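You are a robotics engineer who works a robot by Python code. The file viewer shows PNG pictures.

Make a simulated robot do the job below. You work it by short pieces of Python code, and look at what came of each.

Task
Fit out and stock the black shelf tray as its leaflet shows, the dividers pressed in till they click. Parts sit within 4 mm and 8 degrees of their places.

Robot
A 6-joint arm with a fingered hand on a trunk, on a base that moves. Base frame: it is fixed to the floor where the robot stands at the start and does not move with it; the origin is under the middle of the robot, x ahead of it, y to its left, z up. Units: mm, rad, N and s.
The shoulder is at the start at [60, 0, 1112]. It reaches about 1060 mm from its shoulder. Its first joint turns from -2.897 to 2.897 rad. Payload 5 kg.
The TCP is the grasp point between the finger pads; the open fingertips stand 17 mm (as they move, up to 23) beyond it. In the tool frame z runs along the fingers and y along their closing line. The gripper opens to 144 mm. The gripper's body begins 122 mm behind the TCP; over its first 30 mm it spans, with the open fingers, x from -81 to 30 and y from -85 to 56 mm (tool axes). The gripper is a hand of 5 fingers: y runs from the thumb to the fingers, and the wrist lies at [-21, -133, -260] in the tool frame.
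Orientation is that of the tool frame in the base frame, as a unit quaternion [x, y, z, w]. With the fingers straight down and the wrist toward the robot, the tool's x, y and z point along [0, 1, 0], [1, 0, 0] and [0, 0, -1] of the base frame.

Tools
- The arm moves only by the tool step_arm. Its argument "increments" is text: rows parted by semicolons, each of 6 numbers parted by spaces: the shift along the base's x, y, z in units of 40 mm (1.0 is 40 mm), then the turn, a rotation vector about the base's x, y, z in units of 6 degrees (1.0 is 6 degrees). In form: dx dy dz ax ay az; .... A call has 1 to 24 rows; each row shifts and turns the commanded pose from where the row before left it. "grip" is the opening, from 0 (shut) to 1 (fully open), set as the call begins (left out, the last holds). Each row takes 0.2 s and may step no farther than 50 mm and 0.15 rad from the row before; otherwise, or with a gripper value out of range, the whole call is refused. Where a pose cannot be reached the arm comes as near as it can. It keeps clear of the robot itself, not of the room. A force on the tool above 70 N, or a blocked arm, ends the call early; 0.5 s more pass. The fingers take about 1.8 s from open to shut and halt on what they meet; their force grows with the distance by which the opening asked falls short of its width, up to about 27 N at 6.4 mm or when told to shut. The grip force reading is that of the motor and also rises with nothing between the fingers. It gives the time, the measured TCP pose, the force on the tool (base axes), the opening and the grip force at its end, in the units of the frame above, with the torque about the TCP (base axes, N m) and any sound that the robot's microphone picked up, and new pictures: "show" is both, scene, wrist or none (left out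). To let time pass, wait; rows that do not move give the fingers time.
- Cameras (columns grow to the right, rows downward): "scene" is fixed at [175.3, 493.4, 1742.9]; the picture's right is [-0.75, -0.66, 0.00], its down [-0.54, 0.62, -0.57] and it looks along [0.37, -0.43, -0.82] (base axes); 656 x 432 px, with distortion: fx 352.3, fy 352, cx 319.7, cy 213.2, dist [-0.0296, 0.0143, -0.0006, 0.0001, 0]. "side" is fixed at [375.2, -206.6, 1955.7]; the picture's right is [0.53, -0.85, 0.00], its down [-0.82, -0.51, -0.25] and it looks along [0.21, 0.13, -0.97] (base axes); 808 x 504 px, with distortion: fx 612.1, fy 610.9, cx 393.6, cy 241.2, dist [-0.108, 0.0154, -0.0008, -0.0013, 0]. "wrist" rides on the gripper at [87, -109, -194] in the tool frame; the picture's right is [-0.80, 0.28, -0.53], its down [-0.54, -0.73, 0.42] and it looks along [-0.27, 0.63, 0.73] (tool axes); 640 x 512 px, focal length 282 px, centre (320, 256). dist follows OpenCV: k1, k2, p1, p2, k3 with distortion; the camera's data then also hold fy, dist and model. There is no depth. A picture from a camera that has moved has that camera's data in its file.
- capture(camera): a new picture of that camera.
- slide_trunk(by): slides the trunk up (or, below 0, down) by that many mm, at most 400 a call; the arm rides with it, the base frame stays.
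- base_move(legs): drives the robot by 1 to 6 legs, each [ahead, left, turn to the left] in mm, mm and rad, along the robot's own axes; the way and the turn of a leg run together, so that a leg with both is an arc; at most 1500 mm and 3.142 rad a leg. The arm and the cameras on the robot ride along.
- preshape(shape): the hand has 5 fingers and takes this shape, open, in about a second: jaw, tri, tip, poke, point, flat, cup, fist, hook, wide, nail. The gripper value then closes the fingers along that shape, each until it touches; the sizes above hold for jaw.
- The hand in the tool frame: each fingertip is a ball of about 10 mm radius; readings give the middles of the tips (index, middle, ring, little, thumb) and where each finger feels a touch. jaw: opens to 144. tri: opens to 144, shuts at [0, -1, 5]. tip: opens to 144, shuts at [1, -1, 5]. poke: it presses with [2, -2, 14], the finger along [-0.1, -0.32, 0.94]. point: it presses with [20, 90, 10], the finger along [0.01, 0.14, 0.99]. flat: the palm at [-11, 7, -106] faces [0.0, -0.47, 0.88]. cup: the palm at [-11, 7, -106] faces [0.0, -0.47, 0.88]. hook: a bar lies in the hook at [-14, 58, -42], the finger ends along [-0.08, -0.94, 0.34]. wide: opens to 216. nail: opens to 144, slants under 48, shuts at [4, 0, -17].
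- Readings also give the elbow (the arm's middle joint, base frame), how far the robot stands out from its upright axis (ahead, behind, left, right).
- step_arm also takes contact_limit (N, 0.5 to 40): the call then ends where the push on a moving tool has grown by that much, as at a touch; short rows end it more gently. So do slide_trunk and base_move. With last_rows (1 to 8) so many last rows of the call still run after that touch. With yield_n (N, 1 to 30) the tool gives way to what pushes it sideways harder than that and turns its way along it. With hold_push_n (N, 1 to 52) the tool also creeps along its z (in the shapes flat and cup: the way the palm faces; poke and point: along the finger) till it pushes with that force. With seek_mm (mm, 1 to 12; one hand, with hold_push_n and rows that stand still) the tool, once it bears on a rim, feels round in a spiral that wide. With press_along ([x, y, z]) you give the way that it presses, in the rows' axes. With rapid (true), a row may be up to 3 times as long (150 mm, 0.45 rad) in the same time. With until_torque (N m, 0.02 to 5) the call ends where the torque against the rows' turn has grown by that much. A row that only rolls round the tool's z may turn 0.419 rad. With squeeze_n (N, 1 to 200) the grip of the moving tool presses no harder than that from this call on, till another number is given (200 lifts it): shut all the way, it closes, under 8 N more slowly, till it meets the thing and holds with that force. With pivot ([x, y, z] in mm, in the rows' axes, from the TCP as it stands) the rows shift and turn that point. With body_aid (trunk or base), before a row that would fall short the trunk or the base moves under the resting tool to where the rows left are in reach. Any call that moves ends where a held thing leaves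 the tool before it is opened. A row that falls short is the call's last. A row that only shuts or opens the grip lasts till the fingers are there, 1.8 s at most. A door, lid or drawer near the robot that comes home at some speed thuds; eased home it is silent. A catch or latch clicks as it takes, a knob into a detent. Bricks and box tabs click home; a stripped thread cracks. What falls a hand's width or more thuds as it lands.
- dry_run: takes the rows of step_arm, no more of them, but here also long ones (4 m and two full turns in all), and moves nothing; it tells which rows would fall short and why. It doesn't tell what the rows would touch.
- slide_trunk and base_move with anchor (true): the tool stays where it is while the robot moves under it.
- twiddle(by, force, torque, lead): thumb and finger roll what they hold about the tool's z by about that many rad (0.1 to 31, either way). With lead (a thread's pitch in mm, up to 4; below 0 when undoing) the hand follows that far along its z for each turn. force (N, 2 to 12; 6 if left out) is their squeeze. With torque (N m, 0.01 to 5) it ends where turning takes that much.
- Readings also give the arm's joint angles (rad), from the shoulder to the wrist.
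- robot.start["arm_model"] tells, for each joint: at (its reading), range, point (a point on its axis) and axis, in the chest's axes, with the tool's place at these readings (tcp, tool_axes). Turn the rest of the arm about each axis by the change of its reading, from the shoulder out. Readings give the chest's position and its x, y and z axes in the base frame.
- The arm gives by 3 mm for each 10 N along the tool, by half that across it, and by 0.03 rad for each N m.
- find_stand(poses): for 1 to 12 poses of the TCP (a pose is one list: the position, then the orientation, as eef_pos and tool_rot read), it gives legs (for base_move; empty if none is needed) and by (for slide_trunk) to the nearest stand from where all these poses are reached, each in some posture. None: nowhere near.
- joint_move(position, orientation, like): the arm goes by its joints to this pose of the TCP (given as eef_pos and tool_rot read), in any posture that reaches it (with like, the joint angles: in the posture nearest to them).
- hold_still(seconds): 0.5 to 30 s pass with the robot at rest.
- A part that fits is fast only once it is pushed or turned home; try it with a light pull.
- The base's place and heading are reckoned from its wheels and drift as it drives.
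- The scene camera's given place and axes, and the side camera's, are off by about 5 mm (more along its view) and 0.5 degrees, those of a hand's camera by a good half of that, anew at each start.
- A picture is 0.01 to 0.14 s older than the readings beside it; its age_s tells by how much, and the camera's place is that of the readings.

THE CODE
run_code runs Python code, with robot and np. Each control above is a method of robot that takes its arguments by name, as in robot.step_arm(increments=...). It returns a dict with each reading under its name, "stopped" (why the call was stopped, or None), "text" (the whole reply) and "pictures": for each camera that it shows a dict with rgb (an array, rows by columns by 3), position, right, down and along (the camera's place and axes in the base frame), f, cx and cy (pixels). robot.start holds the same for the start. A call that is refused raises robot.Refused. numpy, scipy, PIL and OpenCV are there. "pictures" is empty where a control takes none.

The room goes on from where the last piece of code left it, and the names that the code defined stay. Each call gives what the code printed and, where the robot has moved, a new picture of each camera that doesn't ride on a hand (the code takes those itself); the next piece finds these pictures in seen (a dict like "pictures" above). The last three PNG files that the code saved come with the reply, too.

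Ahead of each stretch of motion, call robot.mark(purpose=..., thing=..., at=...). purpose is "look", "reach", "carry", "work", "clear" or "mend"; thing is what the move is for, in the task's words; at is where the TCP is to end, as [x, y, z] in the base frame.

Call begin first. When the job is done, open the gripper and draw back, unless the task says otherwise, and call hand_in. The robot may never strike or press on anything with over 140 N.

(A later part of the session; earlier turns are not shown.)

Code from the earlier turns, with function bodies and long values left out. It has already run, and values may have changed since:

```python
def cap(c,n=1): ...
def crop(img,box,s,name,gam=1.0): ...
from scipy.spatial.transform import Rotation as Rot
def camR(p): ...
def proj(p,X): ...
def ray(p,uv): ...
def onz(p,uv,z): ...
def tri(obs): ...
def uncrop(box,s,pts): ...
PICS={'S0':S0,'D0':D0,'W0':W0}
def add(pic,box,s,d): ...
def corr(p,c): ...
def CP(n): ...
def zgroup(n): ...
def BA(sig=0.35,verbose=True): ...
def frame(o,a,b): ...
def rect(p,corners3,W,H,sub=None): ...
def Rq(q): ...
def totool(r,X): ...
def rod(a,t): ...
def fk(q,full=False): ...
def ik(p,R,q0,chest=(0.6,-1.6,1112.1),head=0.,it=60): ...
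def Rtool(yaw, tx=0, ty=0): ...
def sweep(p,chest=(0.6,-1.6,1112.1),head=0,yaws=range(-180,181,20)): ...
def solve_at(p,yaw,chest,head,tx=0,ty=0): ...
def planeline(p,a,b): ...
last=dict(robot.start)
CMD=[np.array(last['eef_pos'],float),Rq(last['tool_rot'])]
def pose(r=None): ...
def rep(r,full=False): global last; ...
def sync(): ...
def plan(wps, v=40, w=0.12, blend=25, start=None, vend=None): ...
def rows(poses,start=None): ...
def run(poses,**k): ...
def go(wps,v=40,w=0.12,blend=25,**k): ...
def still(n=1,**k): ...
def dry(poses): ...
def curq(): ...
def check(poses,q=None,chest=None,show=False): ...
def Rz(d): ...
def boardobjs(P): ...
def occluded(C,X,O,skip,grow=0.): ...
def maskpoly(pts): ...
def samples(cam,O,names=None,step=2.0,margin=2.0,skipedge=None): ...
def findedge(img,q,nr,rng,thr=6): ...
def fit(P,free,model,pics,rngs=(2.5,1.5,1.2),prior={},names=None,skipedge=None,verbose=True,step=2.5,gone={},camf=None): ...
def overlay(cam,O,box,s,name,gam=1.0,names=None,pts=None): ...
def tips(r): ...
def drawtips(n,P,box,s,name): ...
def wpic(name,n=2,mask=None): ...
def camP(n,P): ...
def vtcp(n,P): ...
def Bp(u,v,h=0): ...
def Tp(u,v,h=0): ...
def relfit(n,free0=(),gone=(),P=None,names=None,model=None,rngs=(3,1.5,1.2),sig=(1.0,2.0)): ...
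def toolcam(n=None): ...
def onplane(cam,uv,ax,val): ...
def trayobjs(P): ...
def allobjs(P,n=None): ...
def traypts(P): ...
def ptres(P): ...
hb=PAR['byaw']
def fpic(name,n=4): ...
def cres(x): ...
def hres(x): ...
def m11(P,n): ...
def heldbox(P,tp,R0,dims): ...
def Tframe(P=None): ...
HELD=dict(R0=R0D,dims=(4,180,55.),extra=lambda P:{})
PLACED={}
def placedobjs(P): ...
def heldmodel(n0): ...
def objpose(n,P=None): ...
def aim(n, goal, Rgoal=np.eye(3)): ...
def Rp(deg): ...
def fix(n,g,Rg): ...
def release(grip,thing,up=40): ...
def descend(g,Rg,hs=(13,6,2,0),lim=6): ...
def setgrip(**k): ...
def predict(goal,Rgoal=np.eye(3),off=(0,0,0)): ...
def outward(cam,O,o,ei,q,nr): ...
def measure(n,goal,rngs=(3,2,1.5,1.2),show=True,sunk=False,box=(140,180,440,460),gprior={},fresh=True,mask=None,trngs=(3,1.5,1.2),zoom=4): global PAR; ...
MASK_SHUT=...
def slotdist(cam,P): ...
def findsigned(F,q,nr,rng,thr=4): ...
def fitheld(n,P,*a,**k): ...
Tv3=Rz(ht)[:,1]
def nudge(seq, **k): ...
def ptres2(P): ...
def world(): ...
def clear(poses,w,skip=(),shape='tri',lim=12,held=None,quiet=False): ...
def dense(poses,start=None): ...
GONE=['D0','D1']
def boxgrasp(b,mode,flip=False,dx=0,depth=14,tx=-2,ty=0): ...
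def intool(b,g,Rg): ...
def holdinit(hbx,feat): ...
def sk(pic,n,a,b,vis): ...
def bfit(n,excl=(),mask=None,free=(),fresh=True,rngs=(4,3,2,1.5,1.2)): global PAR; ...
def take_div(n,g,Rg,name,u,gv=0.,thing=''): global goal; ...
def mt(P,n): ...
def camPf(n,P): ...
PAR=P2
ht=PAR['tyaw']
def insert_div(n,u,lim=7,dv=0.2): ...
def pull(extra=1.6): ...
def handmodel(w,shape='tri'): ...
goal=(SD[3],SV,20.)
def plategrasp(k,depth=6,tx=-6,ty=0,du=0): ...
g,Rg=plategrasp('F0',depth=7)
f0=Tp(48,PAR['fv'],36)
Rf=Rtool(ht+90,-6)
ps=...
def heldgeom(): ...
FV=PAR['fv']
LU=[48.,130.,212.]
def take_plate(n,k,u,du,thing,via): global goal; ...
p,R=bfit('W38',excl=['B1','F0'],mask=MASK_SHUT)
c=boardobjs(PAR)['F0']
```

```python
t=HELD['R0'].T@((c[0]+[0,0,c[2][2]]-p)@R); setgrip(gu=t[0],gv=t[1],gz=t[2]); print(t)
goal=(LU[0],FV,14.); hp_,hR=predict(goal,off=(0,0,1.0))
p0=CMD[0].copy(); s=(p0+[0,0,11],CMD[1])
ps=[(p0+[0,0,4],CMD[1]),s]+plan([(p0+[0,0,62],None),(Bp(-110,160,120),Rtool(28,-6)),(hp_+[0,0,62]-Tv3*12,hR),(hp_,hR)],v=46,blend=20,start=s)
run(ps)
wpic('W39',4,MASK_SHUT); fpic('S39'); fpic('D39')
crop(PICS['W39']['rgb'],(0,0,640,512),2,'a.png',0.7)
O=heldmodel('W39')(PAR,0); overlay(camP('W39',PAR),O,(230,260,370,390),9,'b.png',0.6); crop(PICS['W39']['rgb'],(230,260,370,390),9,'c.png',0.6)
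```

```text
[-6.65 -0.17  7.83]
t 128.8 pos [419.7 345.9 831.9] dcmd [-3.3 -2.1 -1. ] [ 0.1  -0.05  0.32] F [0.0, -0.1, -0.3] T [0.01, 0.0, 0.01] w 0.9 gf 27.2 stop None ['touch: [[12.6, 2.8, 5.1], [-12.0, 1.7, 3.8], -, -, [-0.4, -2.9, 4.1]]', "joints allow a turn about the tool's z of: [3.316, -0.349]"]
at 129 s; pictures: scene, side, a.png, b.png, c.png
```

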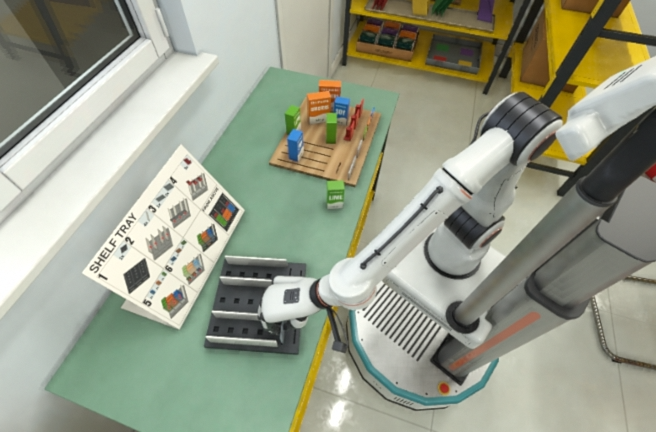

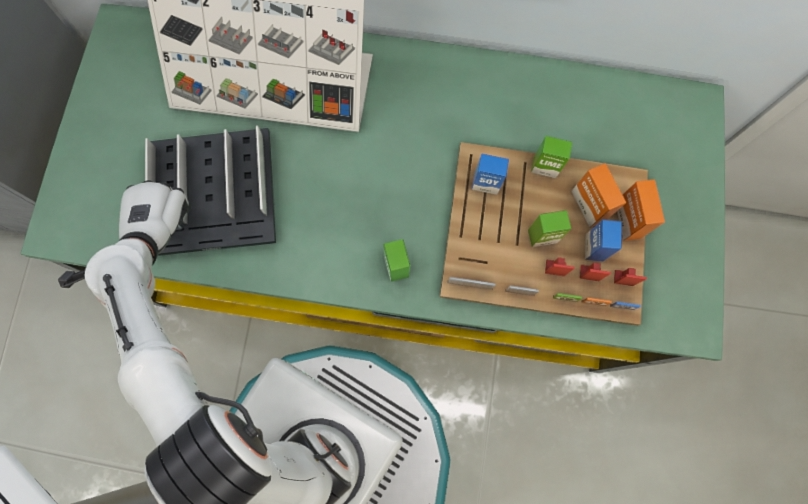

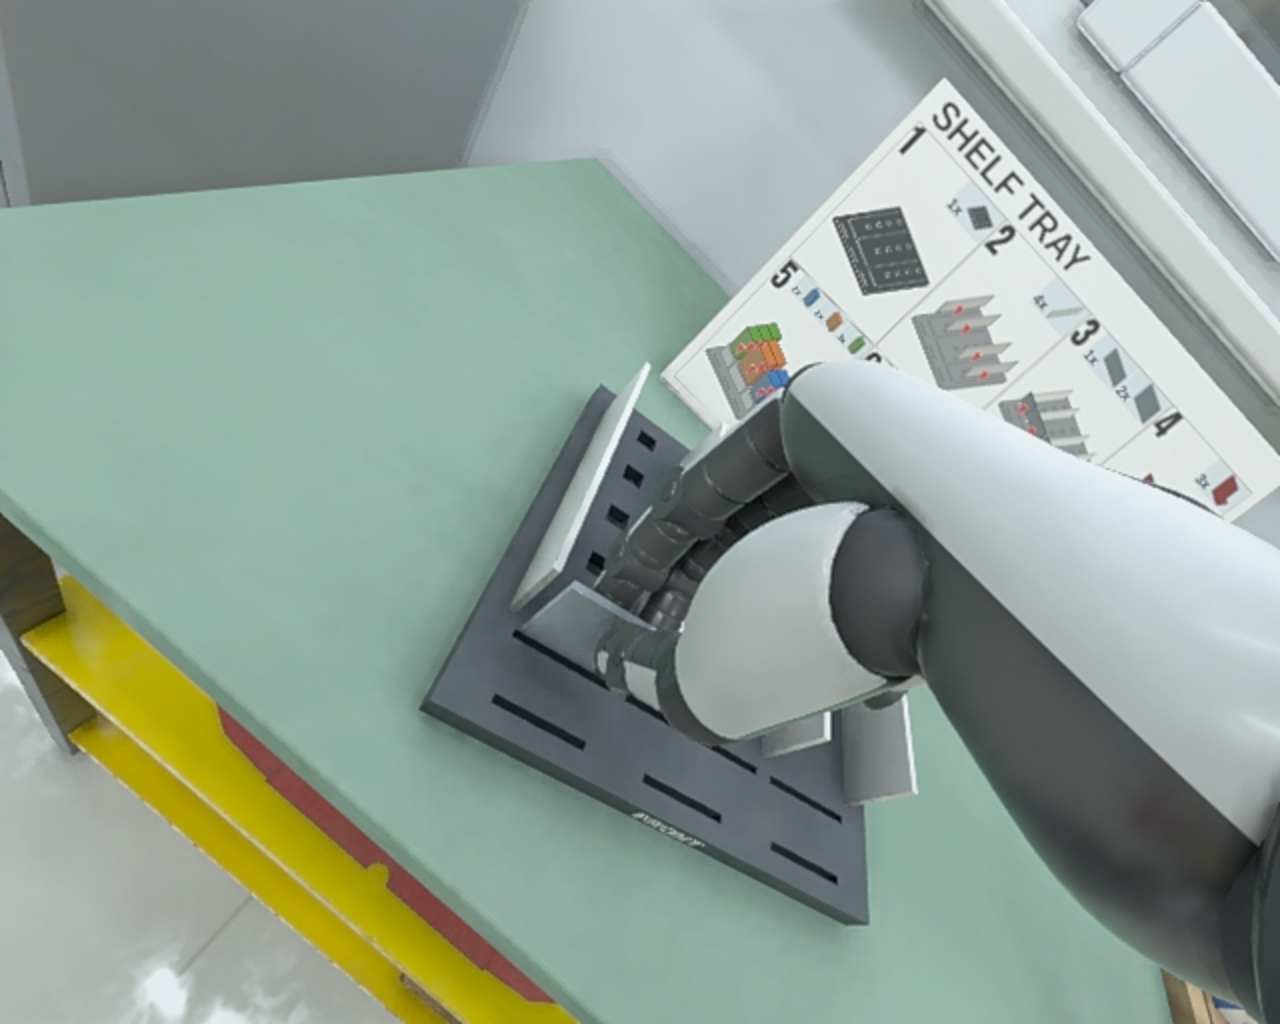

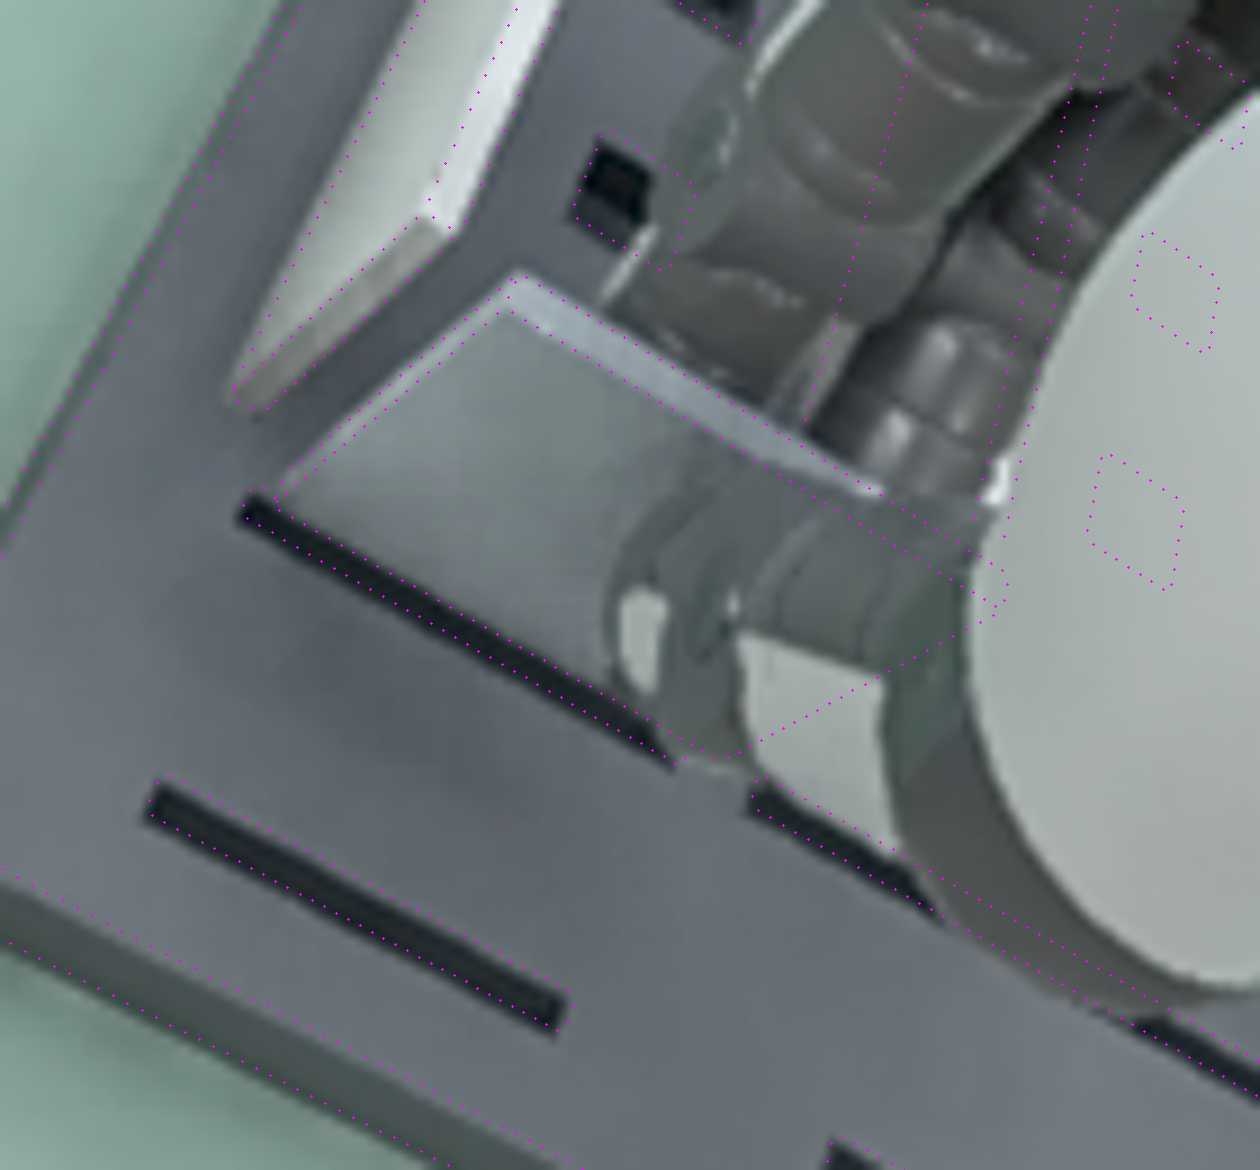

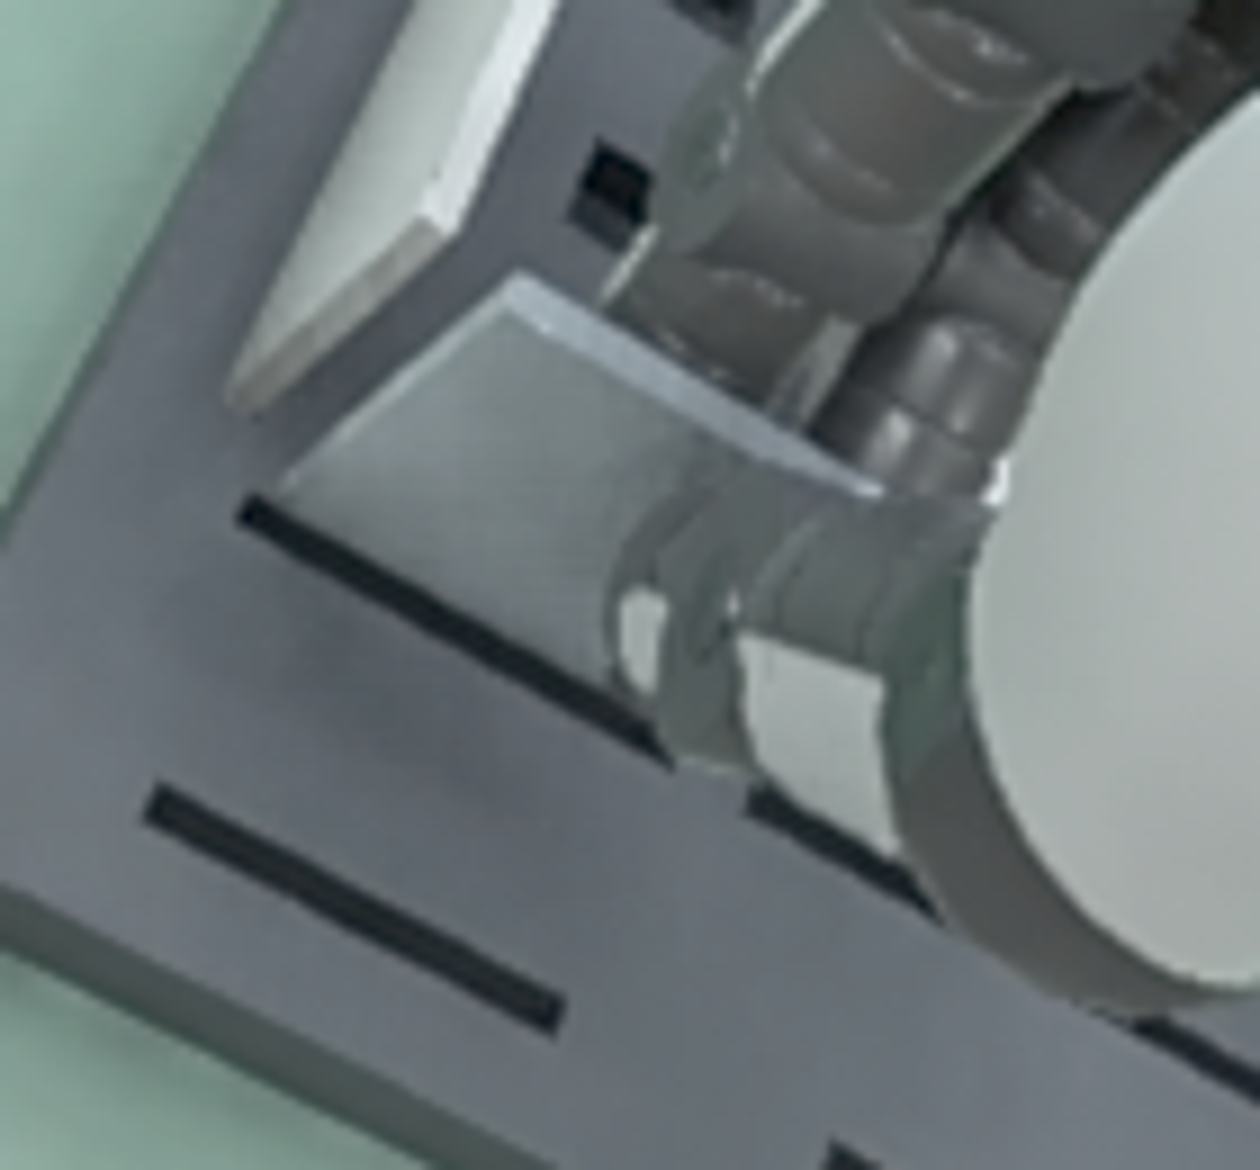

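```python
PAR.update(fw=5.,lw=5.)
def trayobjs(P):
    Rt=Rz(P['tyaw']); o=np.array([P['tx'],P['ty'],P['tz']]); c=P['tW']/2; O={}
    O['tray']=(o+Rt@np.array([c,P['tH']/2,-P['tt']/2]),Rt,np.array([P['tW'],P['tH'],P['tt']])/2)
    def fl(u,v,w,d): return (o+Rt@np.array([c+u,v,0]),Rt,np.array([w/2,d/2,0]))
    for i,u in enumerate([-P['sA'],-P['sB'],P['sB'],P['sA']]):
        if f'pd{i}' not in PLACED: O[f'sd{i}']=fl(u,P['sv'],P['sw'],P['sl'])
    for i in range(3):
        u=(i-1)*P['lane']
        if f'pf{i}' not in PLACED: O[f'sf{i}']=fl(u,P['fv'],P['fl1'] if i==1 else P['fl0'],P['fw'])
        if f'pl{i}' not in PLACED: O[f'sl{i}']=fl(u,P['lv'],P['ll'],P['lw'])
        for j in range(4): O[f'sh{i}{j}']=fl(u,P['hv']+j*P['hp'],P['hs'],P['hs'])
    return O
n='W39'; ek=[f'e{n}_{i}' for i in range(6)]; P2=dict(PAR); P2.update({k:0. for k in ek})
pr={k:(0,0.5 if i<3 else 1.0) for i,k in enumerate(ek)}
P2=fit(P2,ek,heldmodel(n),[n],rngs=(3,2,1.3),step=1.5,prior=pr,names=list(trayobjs(P2))+list(PLACED))
k2=['fw','lw','fl0','fl1','ll','fv','lv']
P2=fit(P2,ek+k2,heldmodel(n),[n],rngs=(1.3,1.2),step=1.2,prior={**pr,**{k:(None,0.3) for k in k2}},names=list(trayobjs(P2))+list(PLACED)); print({k:round(P2[k],2) for k in k2+ek})
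PAR=P2; FV=PAR['fv']; goal=(LU[0],FV,0)
GP=dict(gu=(None,0.5),gv=(None,0.3),gz=(None,0.3),gru=(None,1.0),grv=(None,1),grz=(None,1))
b,R=measure(n,goal,fresh=False,sunk=True,gprior=GP,box=(230,260,370,390),zoom=8,rngs=(2,1.5,1.2))
```

```text
fit: [('W39', 1366, 0.21)]
fit: [('W39', 1686, 0.12)]
{'fw': np.float64(4.17), 'lw': np.float64(4.27), 'fl0': np.float64(57.0), 'fl1': np.float64(88.5), 'll': np.float64(48.63), 'fv': np.float64(44.96), 'lv': np.float64(12.95), 'eW39_0': np.float64(-0.12), 'eW39_1': np.float64(-0.23), 'eW39_2': np.float64(-0.15), 'eW39_3': np.float64(-1.5), 'eW39_4': np.float64(-3.72), 'eW39_5': np.float64(-0.59)}
fit: [('W39', 714, 0.11)]
held (66, 0.09, 0.95) grip [-6.78, -0.01, 7.98, 0.72, -0.31, 0.03] | bottom off [ 0.8  -1.89 11.62] rot [ 0.91 -0.25  0.37] | vtcp-cmd [-1.76 -2.26 -1.53]
at 129 s; pictures: a.png
```

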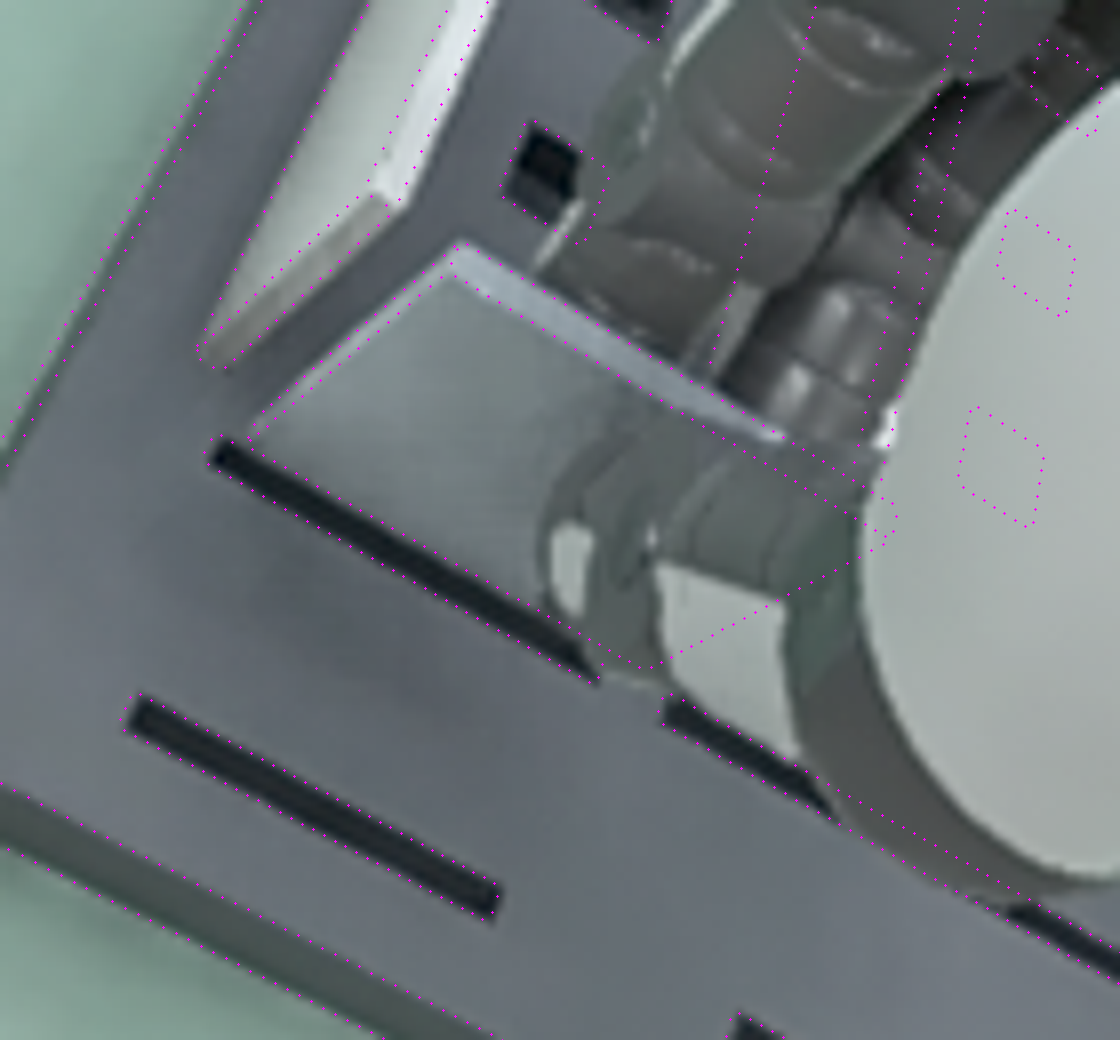

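```python
def Rr(deg): return Rot.from_euler('y',deg,degrees=True).as_matrix()
run([aim('W39',(LU[0],FV,h),Rr(-1.5)) for h in (7,3.5,3.5)])
b,R=measure('W40',goal,gprior=GP,box=(230,260,370,390),zoom=8,rngs=(2,1.5,1.2))
```

```text
t 130.7 pos [423.5 350.7 823.5] dcmd [-0.5 -0.2 -1.5] [ 0.23 -0.05  0.07] F [-0.3, -0.1, -0.1] T [-0.02, 0.01, -0.03] w 0.9 gf 26.6 stop None ['touch: [[13.4, 1.3, 4.4], [-12.4, 2.0, 4.4], -, -, [1.3, -1.4, 4.4]]', "joints allow a turn about the tool's z of: [3.316, -0.349]"]
fit: [('W40', 716, 0.08)]
held (72, 0.08, 0.94) grip [-6.74, 0.01, 8.03, 0.4, 0.19, 1.21] | bottom off [-0.56  2.69  3.41] rot [-0.09 -1.13  0.96] | vtcp-cmd [ 0.25 -0.37 -1.65]
at 131 s; pictures: scene, side, a.png
```

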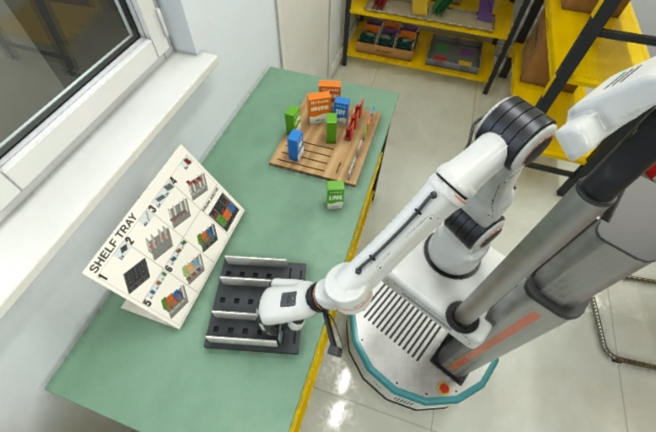

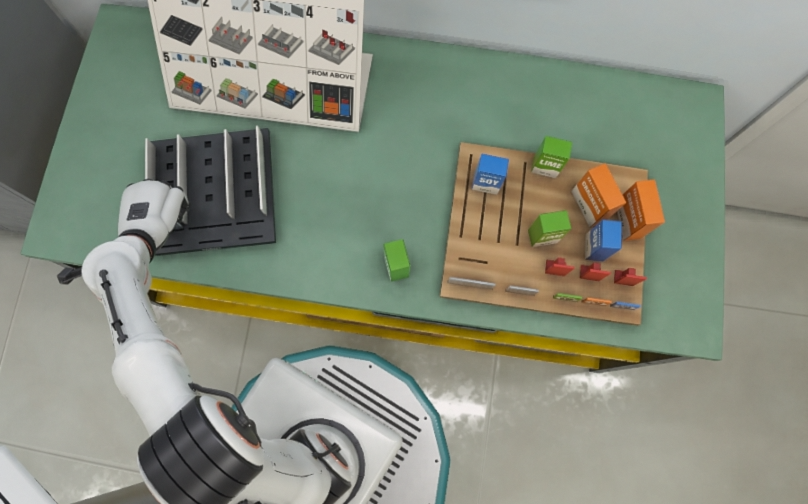

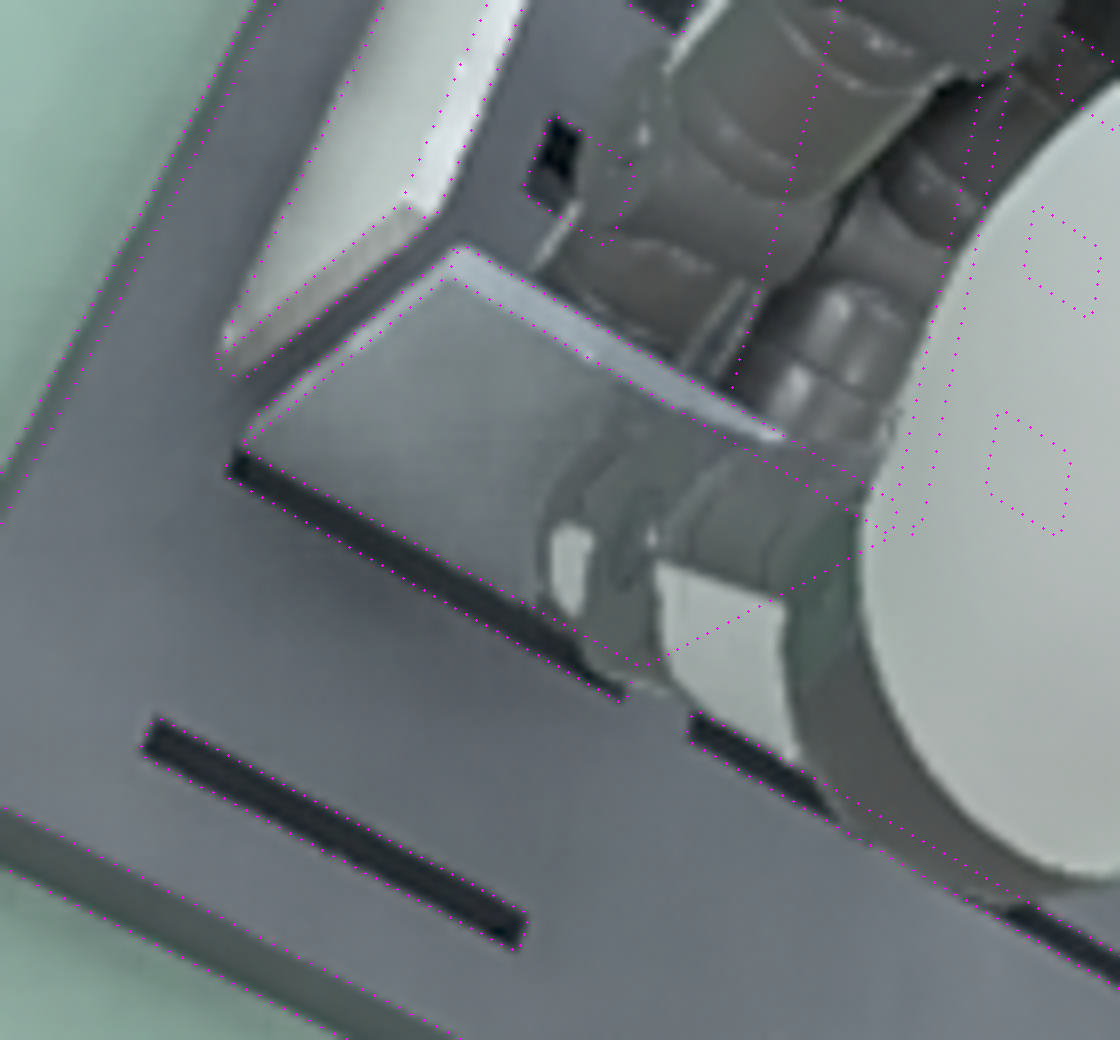

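```python
run([aim('W40',(LU[0],FV,h),Rr(-1.5)) for h in (3,2.2,2.2)])
b,R=measure('W41',goal,gprior=GP,box=(230,260,370,390),zoom=8,rngs=(2,1.5,1.2))
```

```text
t 131.5 pos [420.4 349.1 823.4] dcmd [-1.5  0.2 -0.4] [ 0.19 -0.35  0.19] F [0.5, 0.1, 0.1] T [0.02, -0.03, 0.02] w 0.9 gf 27.2 stop None ['touch: [[12.9, 2.4, 3.9], [-12.3, 2.0, 4.7], -, -, [1.4, -1.7, 4.0]]', "joints allow a turn about the tool's z of: [3.142, -0.349]"]
fit: [('W41', 636, 0.08)]
held (102, 0.06, 0.98) grip [-6.75, -0.01, 8.03, 0.47, 0.1, 1.13] | bottom off [ 0.44 -0.55  2.9 ] rot [ 0.05 -1.76 -0.16] | vtcp-cmd [-0.06 -0.92 -0.93]
at 131 s; pictures: scene, side, a.png
```

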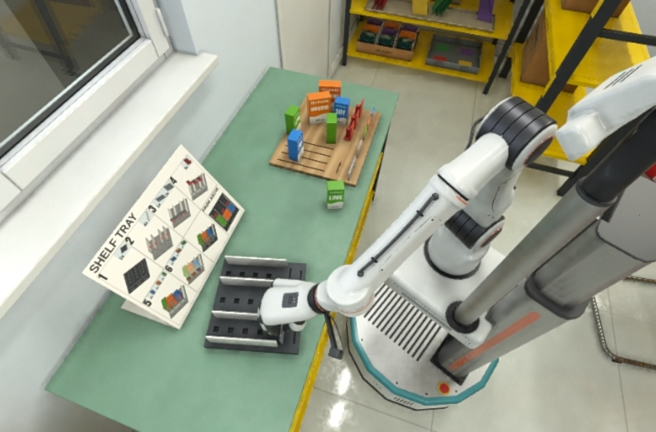

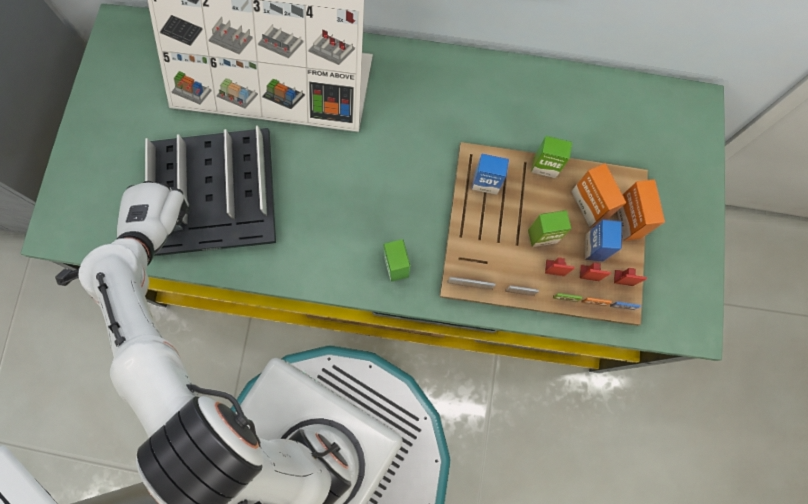

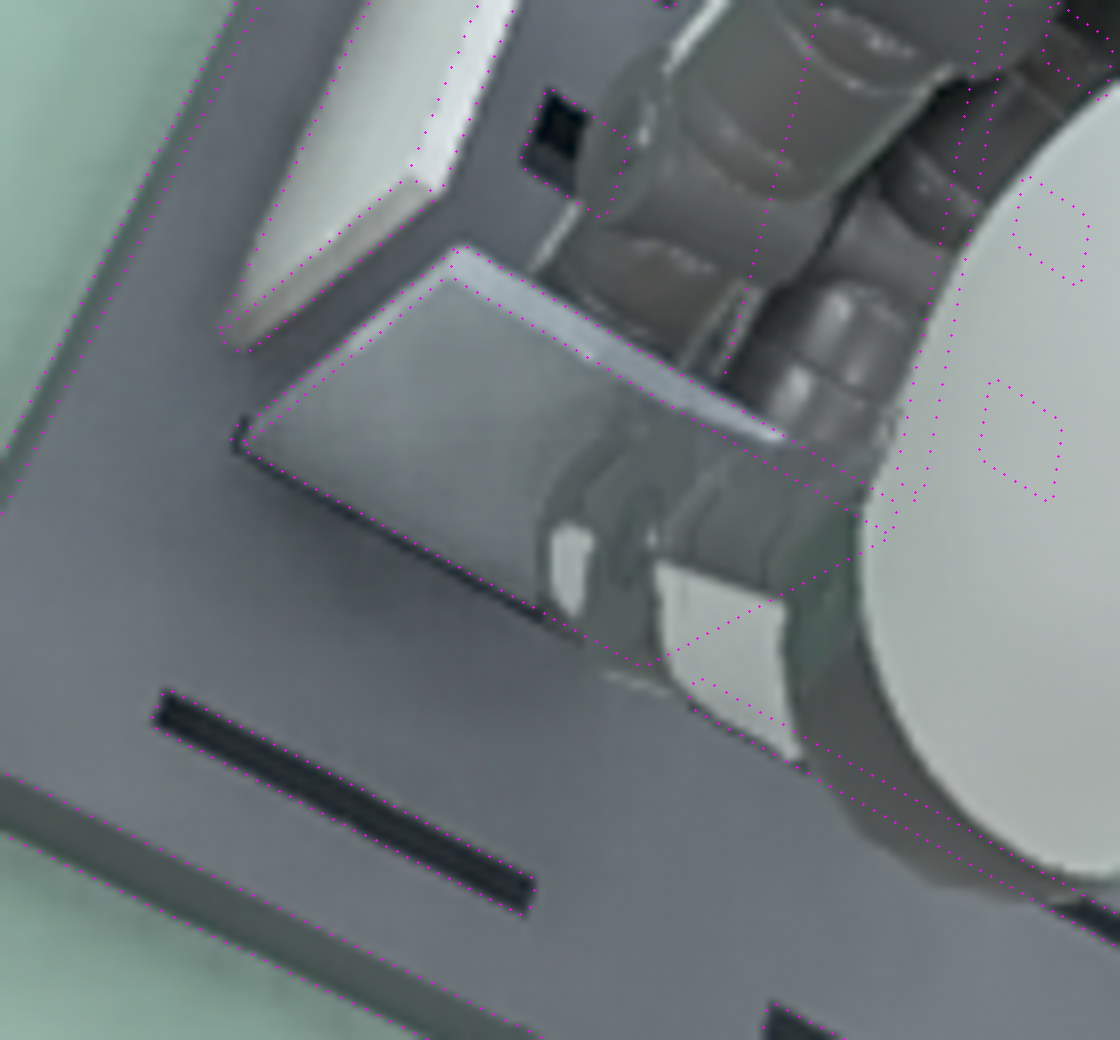

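```python
def insert_plate(n,u,v,thing,dv=0.,lim2=8,depth=10):
    robot.mark(purpose='work',thing=thing,at=list(aim(n,(u,v,-depth))[0]))
    b,R=objpose(n)
    A=[aim(n,(u,v+dv,h),Rr(a)) for h,a in [(min(b[2],2.2),-1.5),(0.5,-1.5),(-1.2,-0.8),(-3,0),(-6,0),(-depth+1,0),(-depth-1,0),(-depth-3,0),(-depth-4.5,0)]]
    r=run(A[:4],contact_limit=4)
    if not r['stopped']: r=run(A[4:],contact_limit=lim2)
    return r
r=insert_plate('W41',LU[0],FV,'left front plate',dv=-0.1)
b,R=measure('W42',goal,sunk=True,gprior=GP,box=(230,260,370,390),zoom=8,rngs=(2,1.5,1.2))
```

```text
t 132.6 pos [423.3 348.  817.8] dcmd [ 0.5 -0.6  0.1] [ 0.   -0.14  0.26] F [0.6, -0.1, -1.1] T [0.07, 0.0, -0.01] w 0.9 gf 26.9 stop None ['touch: [[13.6, 2.2, 5.0], [-12.2, 2.0, 4.3], -, -, [0.9, -2.0, 4.1]]', "joints allow a turn about the tool's z of: [3.142, -0.349]"]
t 134.2 pos [423.2 348.2 810.5] dcmd [ 0.4 -0.4  4.3] [-0.15 -0.19  0.25] F [-0.7, -0.2, -0.1] T [-0.01, 0.05, -0.01] w 1.7 gf 27.6 stop stopped in row 5: the force on the tool changed by as much as was asked; the commanded pose now lies on the row's line, as far along as the tool got ['touch: [[12.7, 2.6, 4.9], [-12.4, 2.2, 3.7], -, -, [0.2, -2.0, 3.7]]', "joints allow a turn about the tool's z of: [3.142, -0.349]", "stopped in row 5: the force on the tool changed by as much as was asked; the commanded pose now lies on the row's line, as far along as the tool got"]
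fit: [('W42', 676, 0.08)]
held (50, 0.08, 0.9) grip [-6.75, -0.04, 8.02, 0.67, -0.06, 0.57] | bottom off [ 0.5  -0.23 -9.73] rot [-0.01 -0.29 -0.23] | vtcp-cmd [-0.37 -0.83 -0.45]
at 134 s; pictures: scene, side, a.png
```

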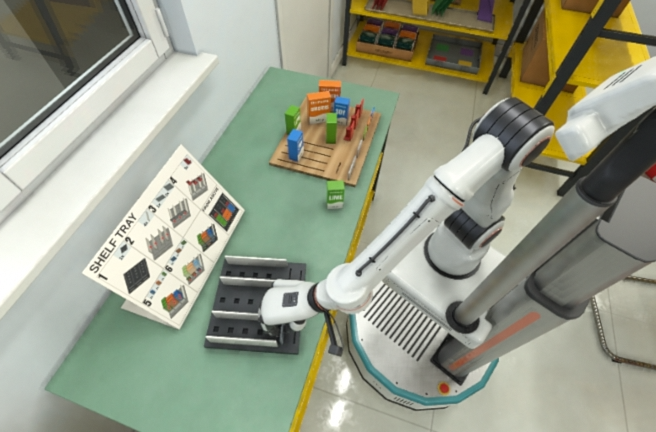

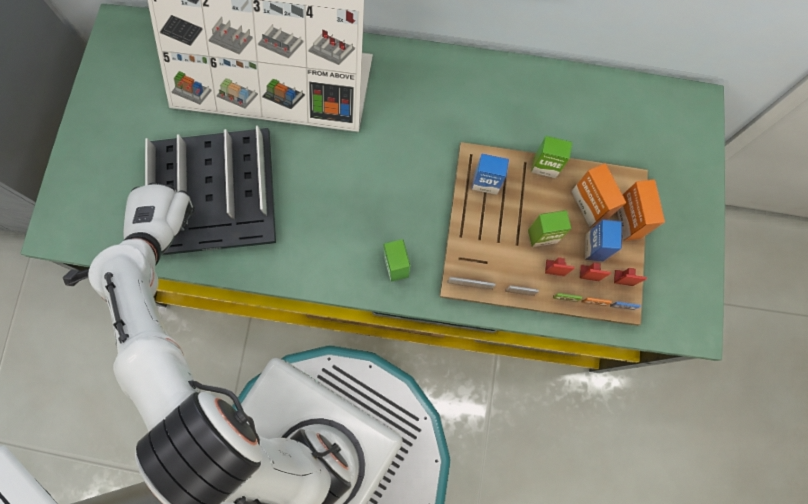

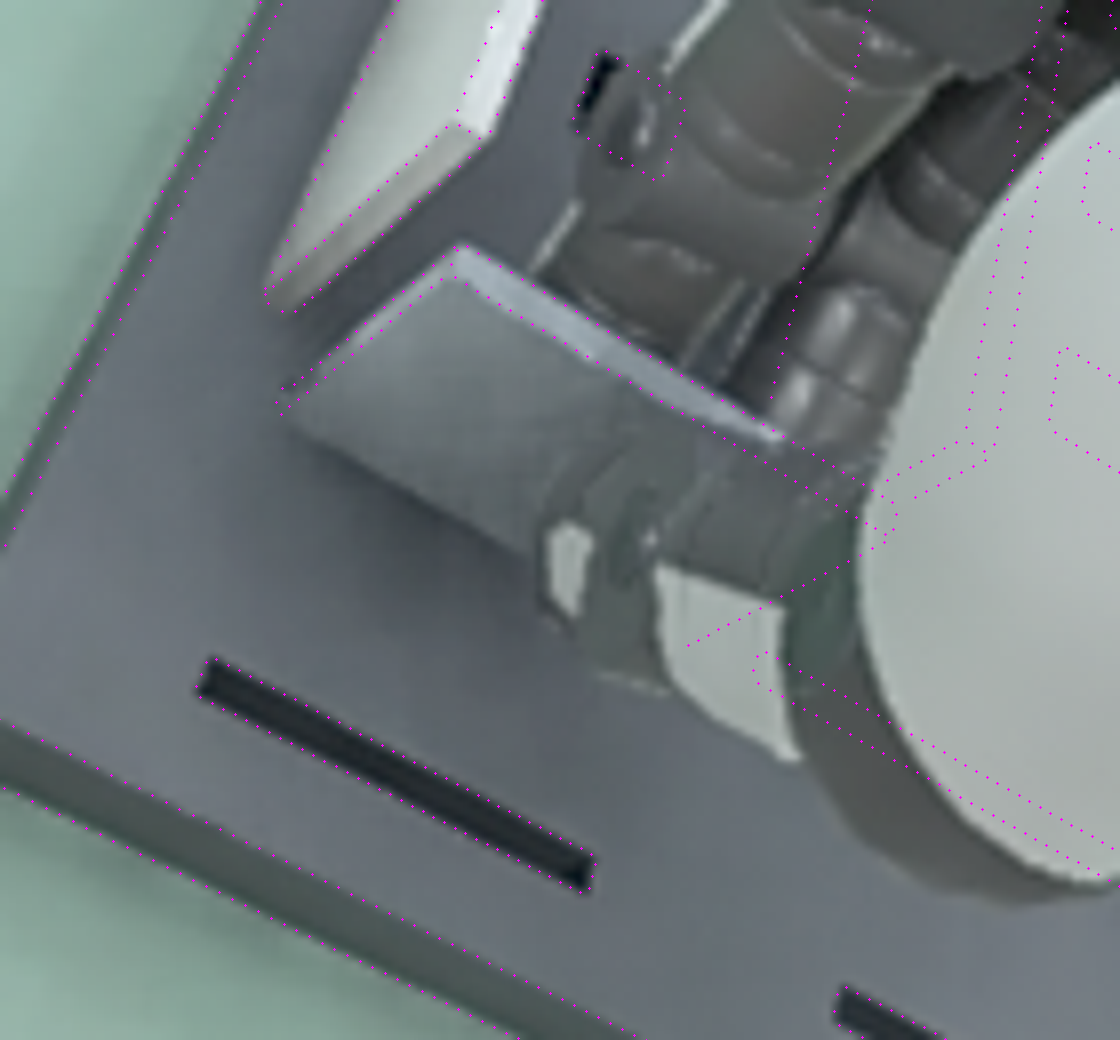

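```python
def settle(ps,n=2): return ps+[ps[-1]]*n
PLACED['pf0']=(LU[0],FV,56,4,39.3)
release(0.09,'left front plate')
g,Rg=plategrasp('F1',depth=7,du=8)
robot.mark(purpose='reach',thing='middle front plate',at=list(g))
ps=plan([(CMD[0]+[0,0,62],None),(Bp(-120,160,112),Rtool(28,-6)),(g+[0,0,70],Rg),(g+[0,0,26],Rg)],v=46,blend=20); check(ps); assert clear(dense(ps)[8:],13,skip=['F1'],lim=20)>5
run(settle(ps,1)); bfit('W43',excl=['B1']); overlay(camP('W43',PAR),world(),(100,100,440,480),3,'a.png')
```

```text
t 135.7 pos [423.2 348.1 810.4] dcmd [ 0.  -0.1 -0.1] [0.15 0.05 0.01] F [0.7, -0.3, -0.3] T [-0.02, 0.0, 0.01] w 13.9 gf 0.1 stop None ['mean force: [-0.02, 0.37, 0.28]', "joints allow a turn about the tool's z of: [3.142, -0.349]"]
19 rows; max err 0.0 max dq [0.13 0.07 0.06 0.33 0.08 0.41] min|q5| 0.27 end [ 0.47 -0.07  2.38  0.95  0.71 -1.95]
clearance {}
t 140.7 pos [ 643.6 -225.7  835.3] dcmd [-1.8  0.8  0.5] [ 0.55 -0.09 -0.07] F [0.3, -0.2, 0.1] T [-0.01, 0.01, -0.02] w 15.4 gf 0.1 stop None ["joints allow a turn about the tool's z of: [0.349, -1.396]"]
fit: [('W43', 400, 0.11)]
vtcp-cmd [-0.12 -0.13  1.07] [ 0.43 -0.15  0.05] reading-cmd [-1.81  0.82  0.52]
at 141 s; pictures: scene, side, a.png
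```

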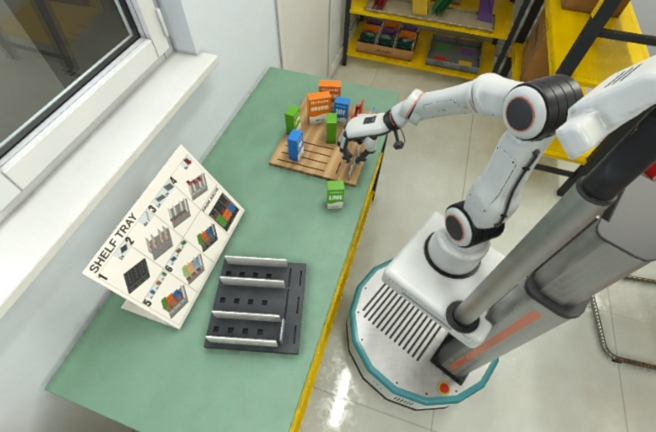

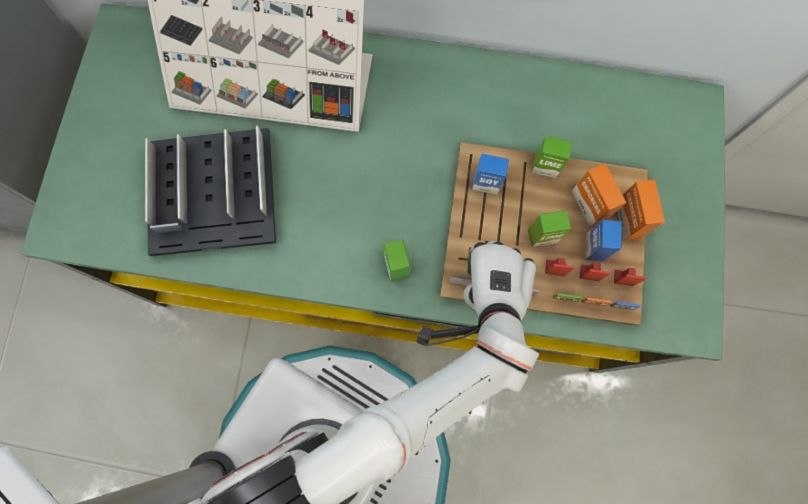

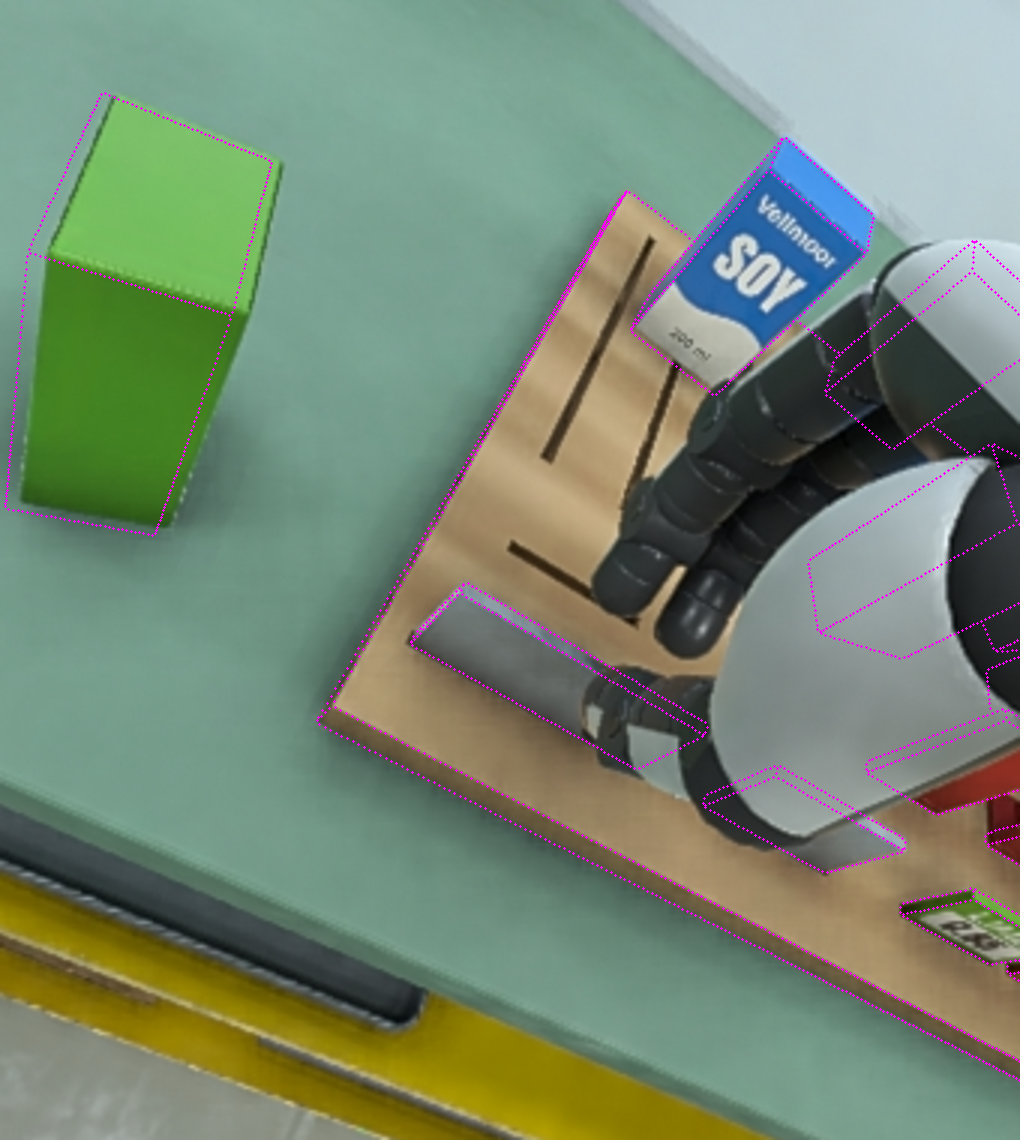

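```python
def take_plate(n,n2,k,u,du,thing,via):
    global goal
    g,Rg=plategrasp(k,depth=7,du=du); g1,R1=fix(n,g,Rg); descend(g1,R1,hs=(15,7,2,0),lim=5)
    r=still(1,grip=0.0,squeeze_n=200); assert r['grip_force']>15
    p,R=bfit(n2,excl=['B1',k],mask=MASK_SHUT); c=boardobjs(PAR)[k]
    GONE.append(k); HELD.clear(); HELD.update(R0=(Rz(hb).T@R).T,dims=(2*c[2][0],4,49.))
    t=HELD['R0'].T@((c[0]+[0,0,c[2][2]]-p)@R); setgrip(gu=t[0],gv=t[1],gz=t[2],gru=0.4,grv=0.,grz=0.5); print(t)
    goal=(u,FV,8.); hp_,hR=predict(goal,Rr(-1.0),off=(0,-0.6,-1.0))
    robot.mark(purpose='carry',thing=thing,at=list(hp_-[0,0,18]))
    p0=CMD[0].copy(); s=(p0+[0,0,11],CMD[1])
    ps=[(p0+[0,0,4],CMD[1]),s]+plan([(p0+[0,0,62],None)]+via+[(hp_+[0,0,70]-Tv3*6,hR),(hp_,hR)],v=46,blend=18,start=s)
    check(ps); c=clear(dense(ps)[12:],2,held=heldgeom(),lim=15); assert c>3.5
    run(settle(ps,2))
take_plate('W43','W44','F1',LU[1],8,'middle front plate',[(Bp(-10,125,115),Rtool(24,-6)),(Bp(-150,160,120),Rtool(30,-6))])
b,R=measure('W45',goal,gprior=GP,box=(210,250,370,390),zoom=7,rngs=(2.5,2,1.5,1.2))
```

```text
t 142.3 pos [ 644.  -224.8  809. ] dcmd [-1.5  1.6  1.3] [0.56 0.17 0.04] F [-0.1, -0.5, 0.2] T [-0.02, 0.03, -0.01] w 15.4 gf 0.0 stop None ["joints allow a turn about the tool's z of: [0.524, -1.396]"]
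t 143.8 pos [ 644.2 -225.   809.1] dcmd [-1.3  1.4  1.4] [0.56 0.17 0.04] F [0.3, 1.3, 0.3] T [0.01, -0.01, 0.0] w 0.6 gf 26.6 stop None ['mean force: [-0.02, -0.19, 0.01]', 'touch: [[11.1, 0.3, 5.1], [-10.8, 1.0, 3.8], -, -, [-0.4, -2.5, 4.1]]', "joints allow a turn about the tool's z of: [0.524, -1.396]"]
fit: [('W44', 361, 0.08)]
vtcp-cmd [-0.92  0.42  0.96] [ 0.56 -0.02  0.1 ] reading-cmd [-1.33  1.39  1.39]
[-7.19  0.22  7.11]
19 rows; max err 0.0 max dq [0.14 0.07 0.05 0.3  0.08 0.37] min|q5| 0.31 end [-1.13 -0.01  2.33 -1.27  0.41  1.4 ]
clearance {'tray': (8.2, 'held', 63), 'pd1': (7.4, 'held', 63), 'pd2': (8.1, 'held', 63), 'pf0': (9.5, 'held', 62)}
t 149.0 pos [472.2 283.4 827.7] dcmd [-0.4 -0.1 -2.1] [0.3  0.11 0.03] F [-0.6, 0.5, -0.1] T [-0.01, 0.0, 0.0] w 1.5 gf 27.0 stop None ['mean force: [0.14, -0.2, -0.5]', 'touch: [[11.2, 0.6, 4.8], [-15.0, 1.0, 4.3], -, -, [-1.3, -3.1, 3.9]]', "joints allow a turn about the tool's z of: [3.316, -0.175]"]
fit: [('W45', 745, 0.08)]
held (120, 0.16, 0.66) grip [-6.73, -0.28, 6.85, 3.97, -1.8, -2.47] | bottom off [3.05 2.09 8.02] rot [ 3.87 -2.67 -2.92] | vtcp-cmd [ 0.18 -1.81 -0.9 ]
at 149 s; pictures: scene, side, a.png
```

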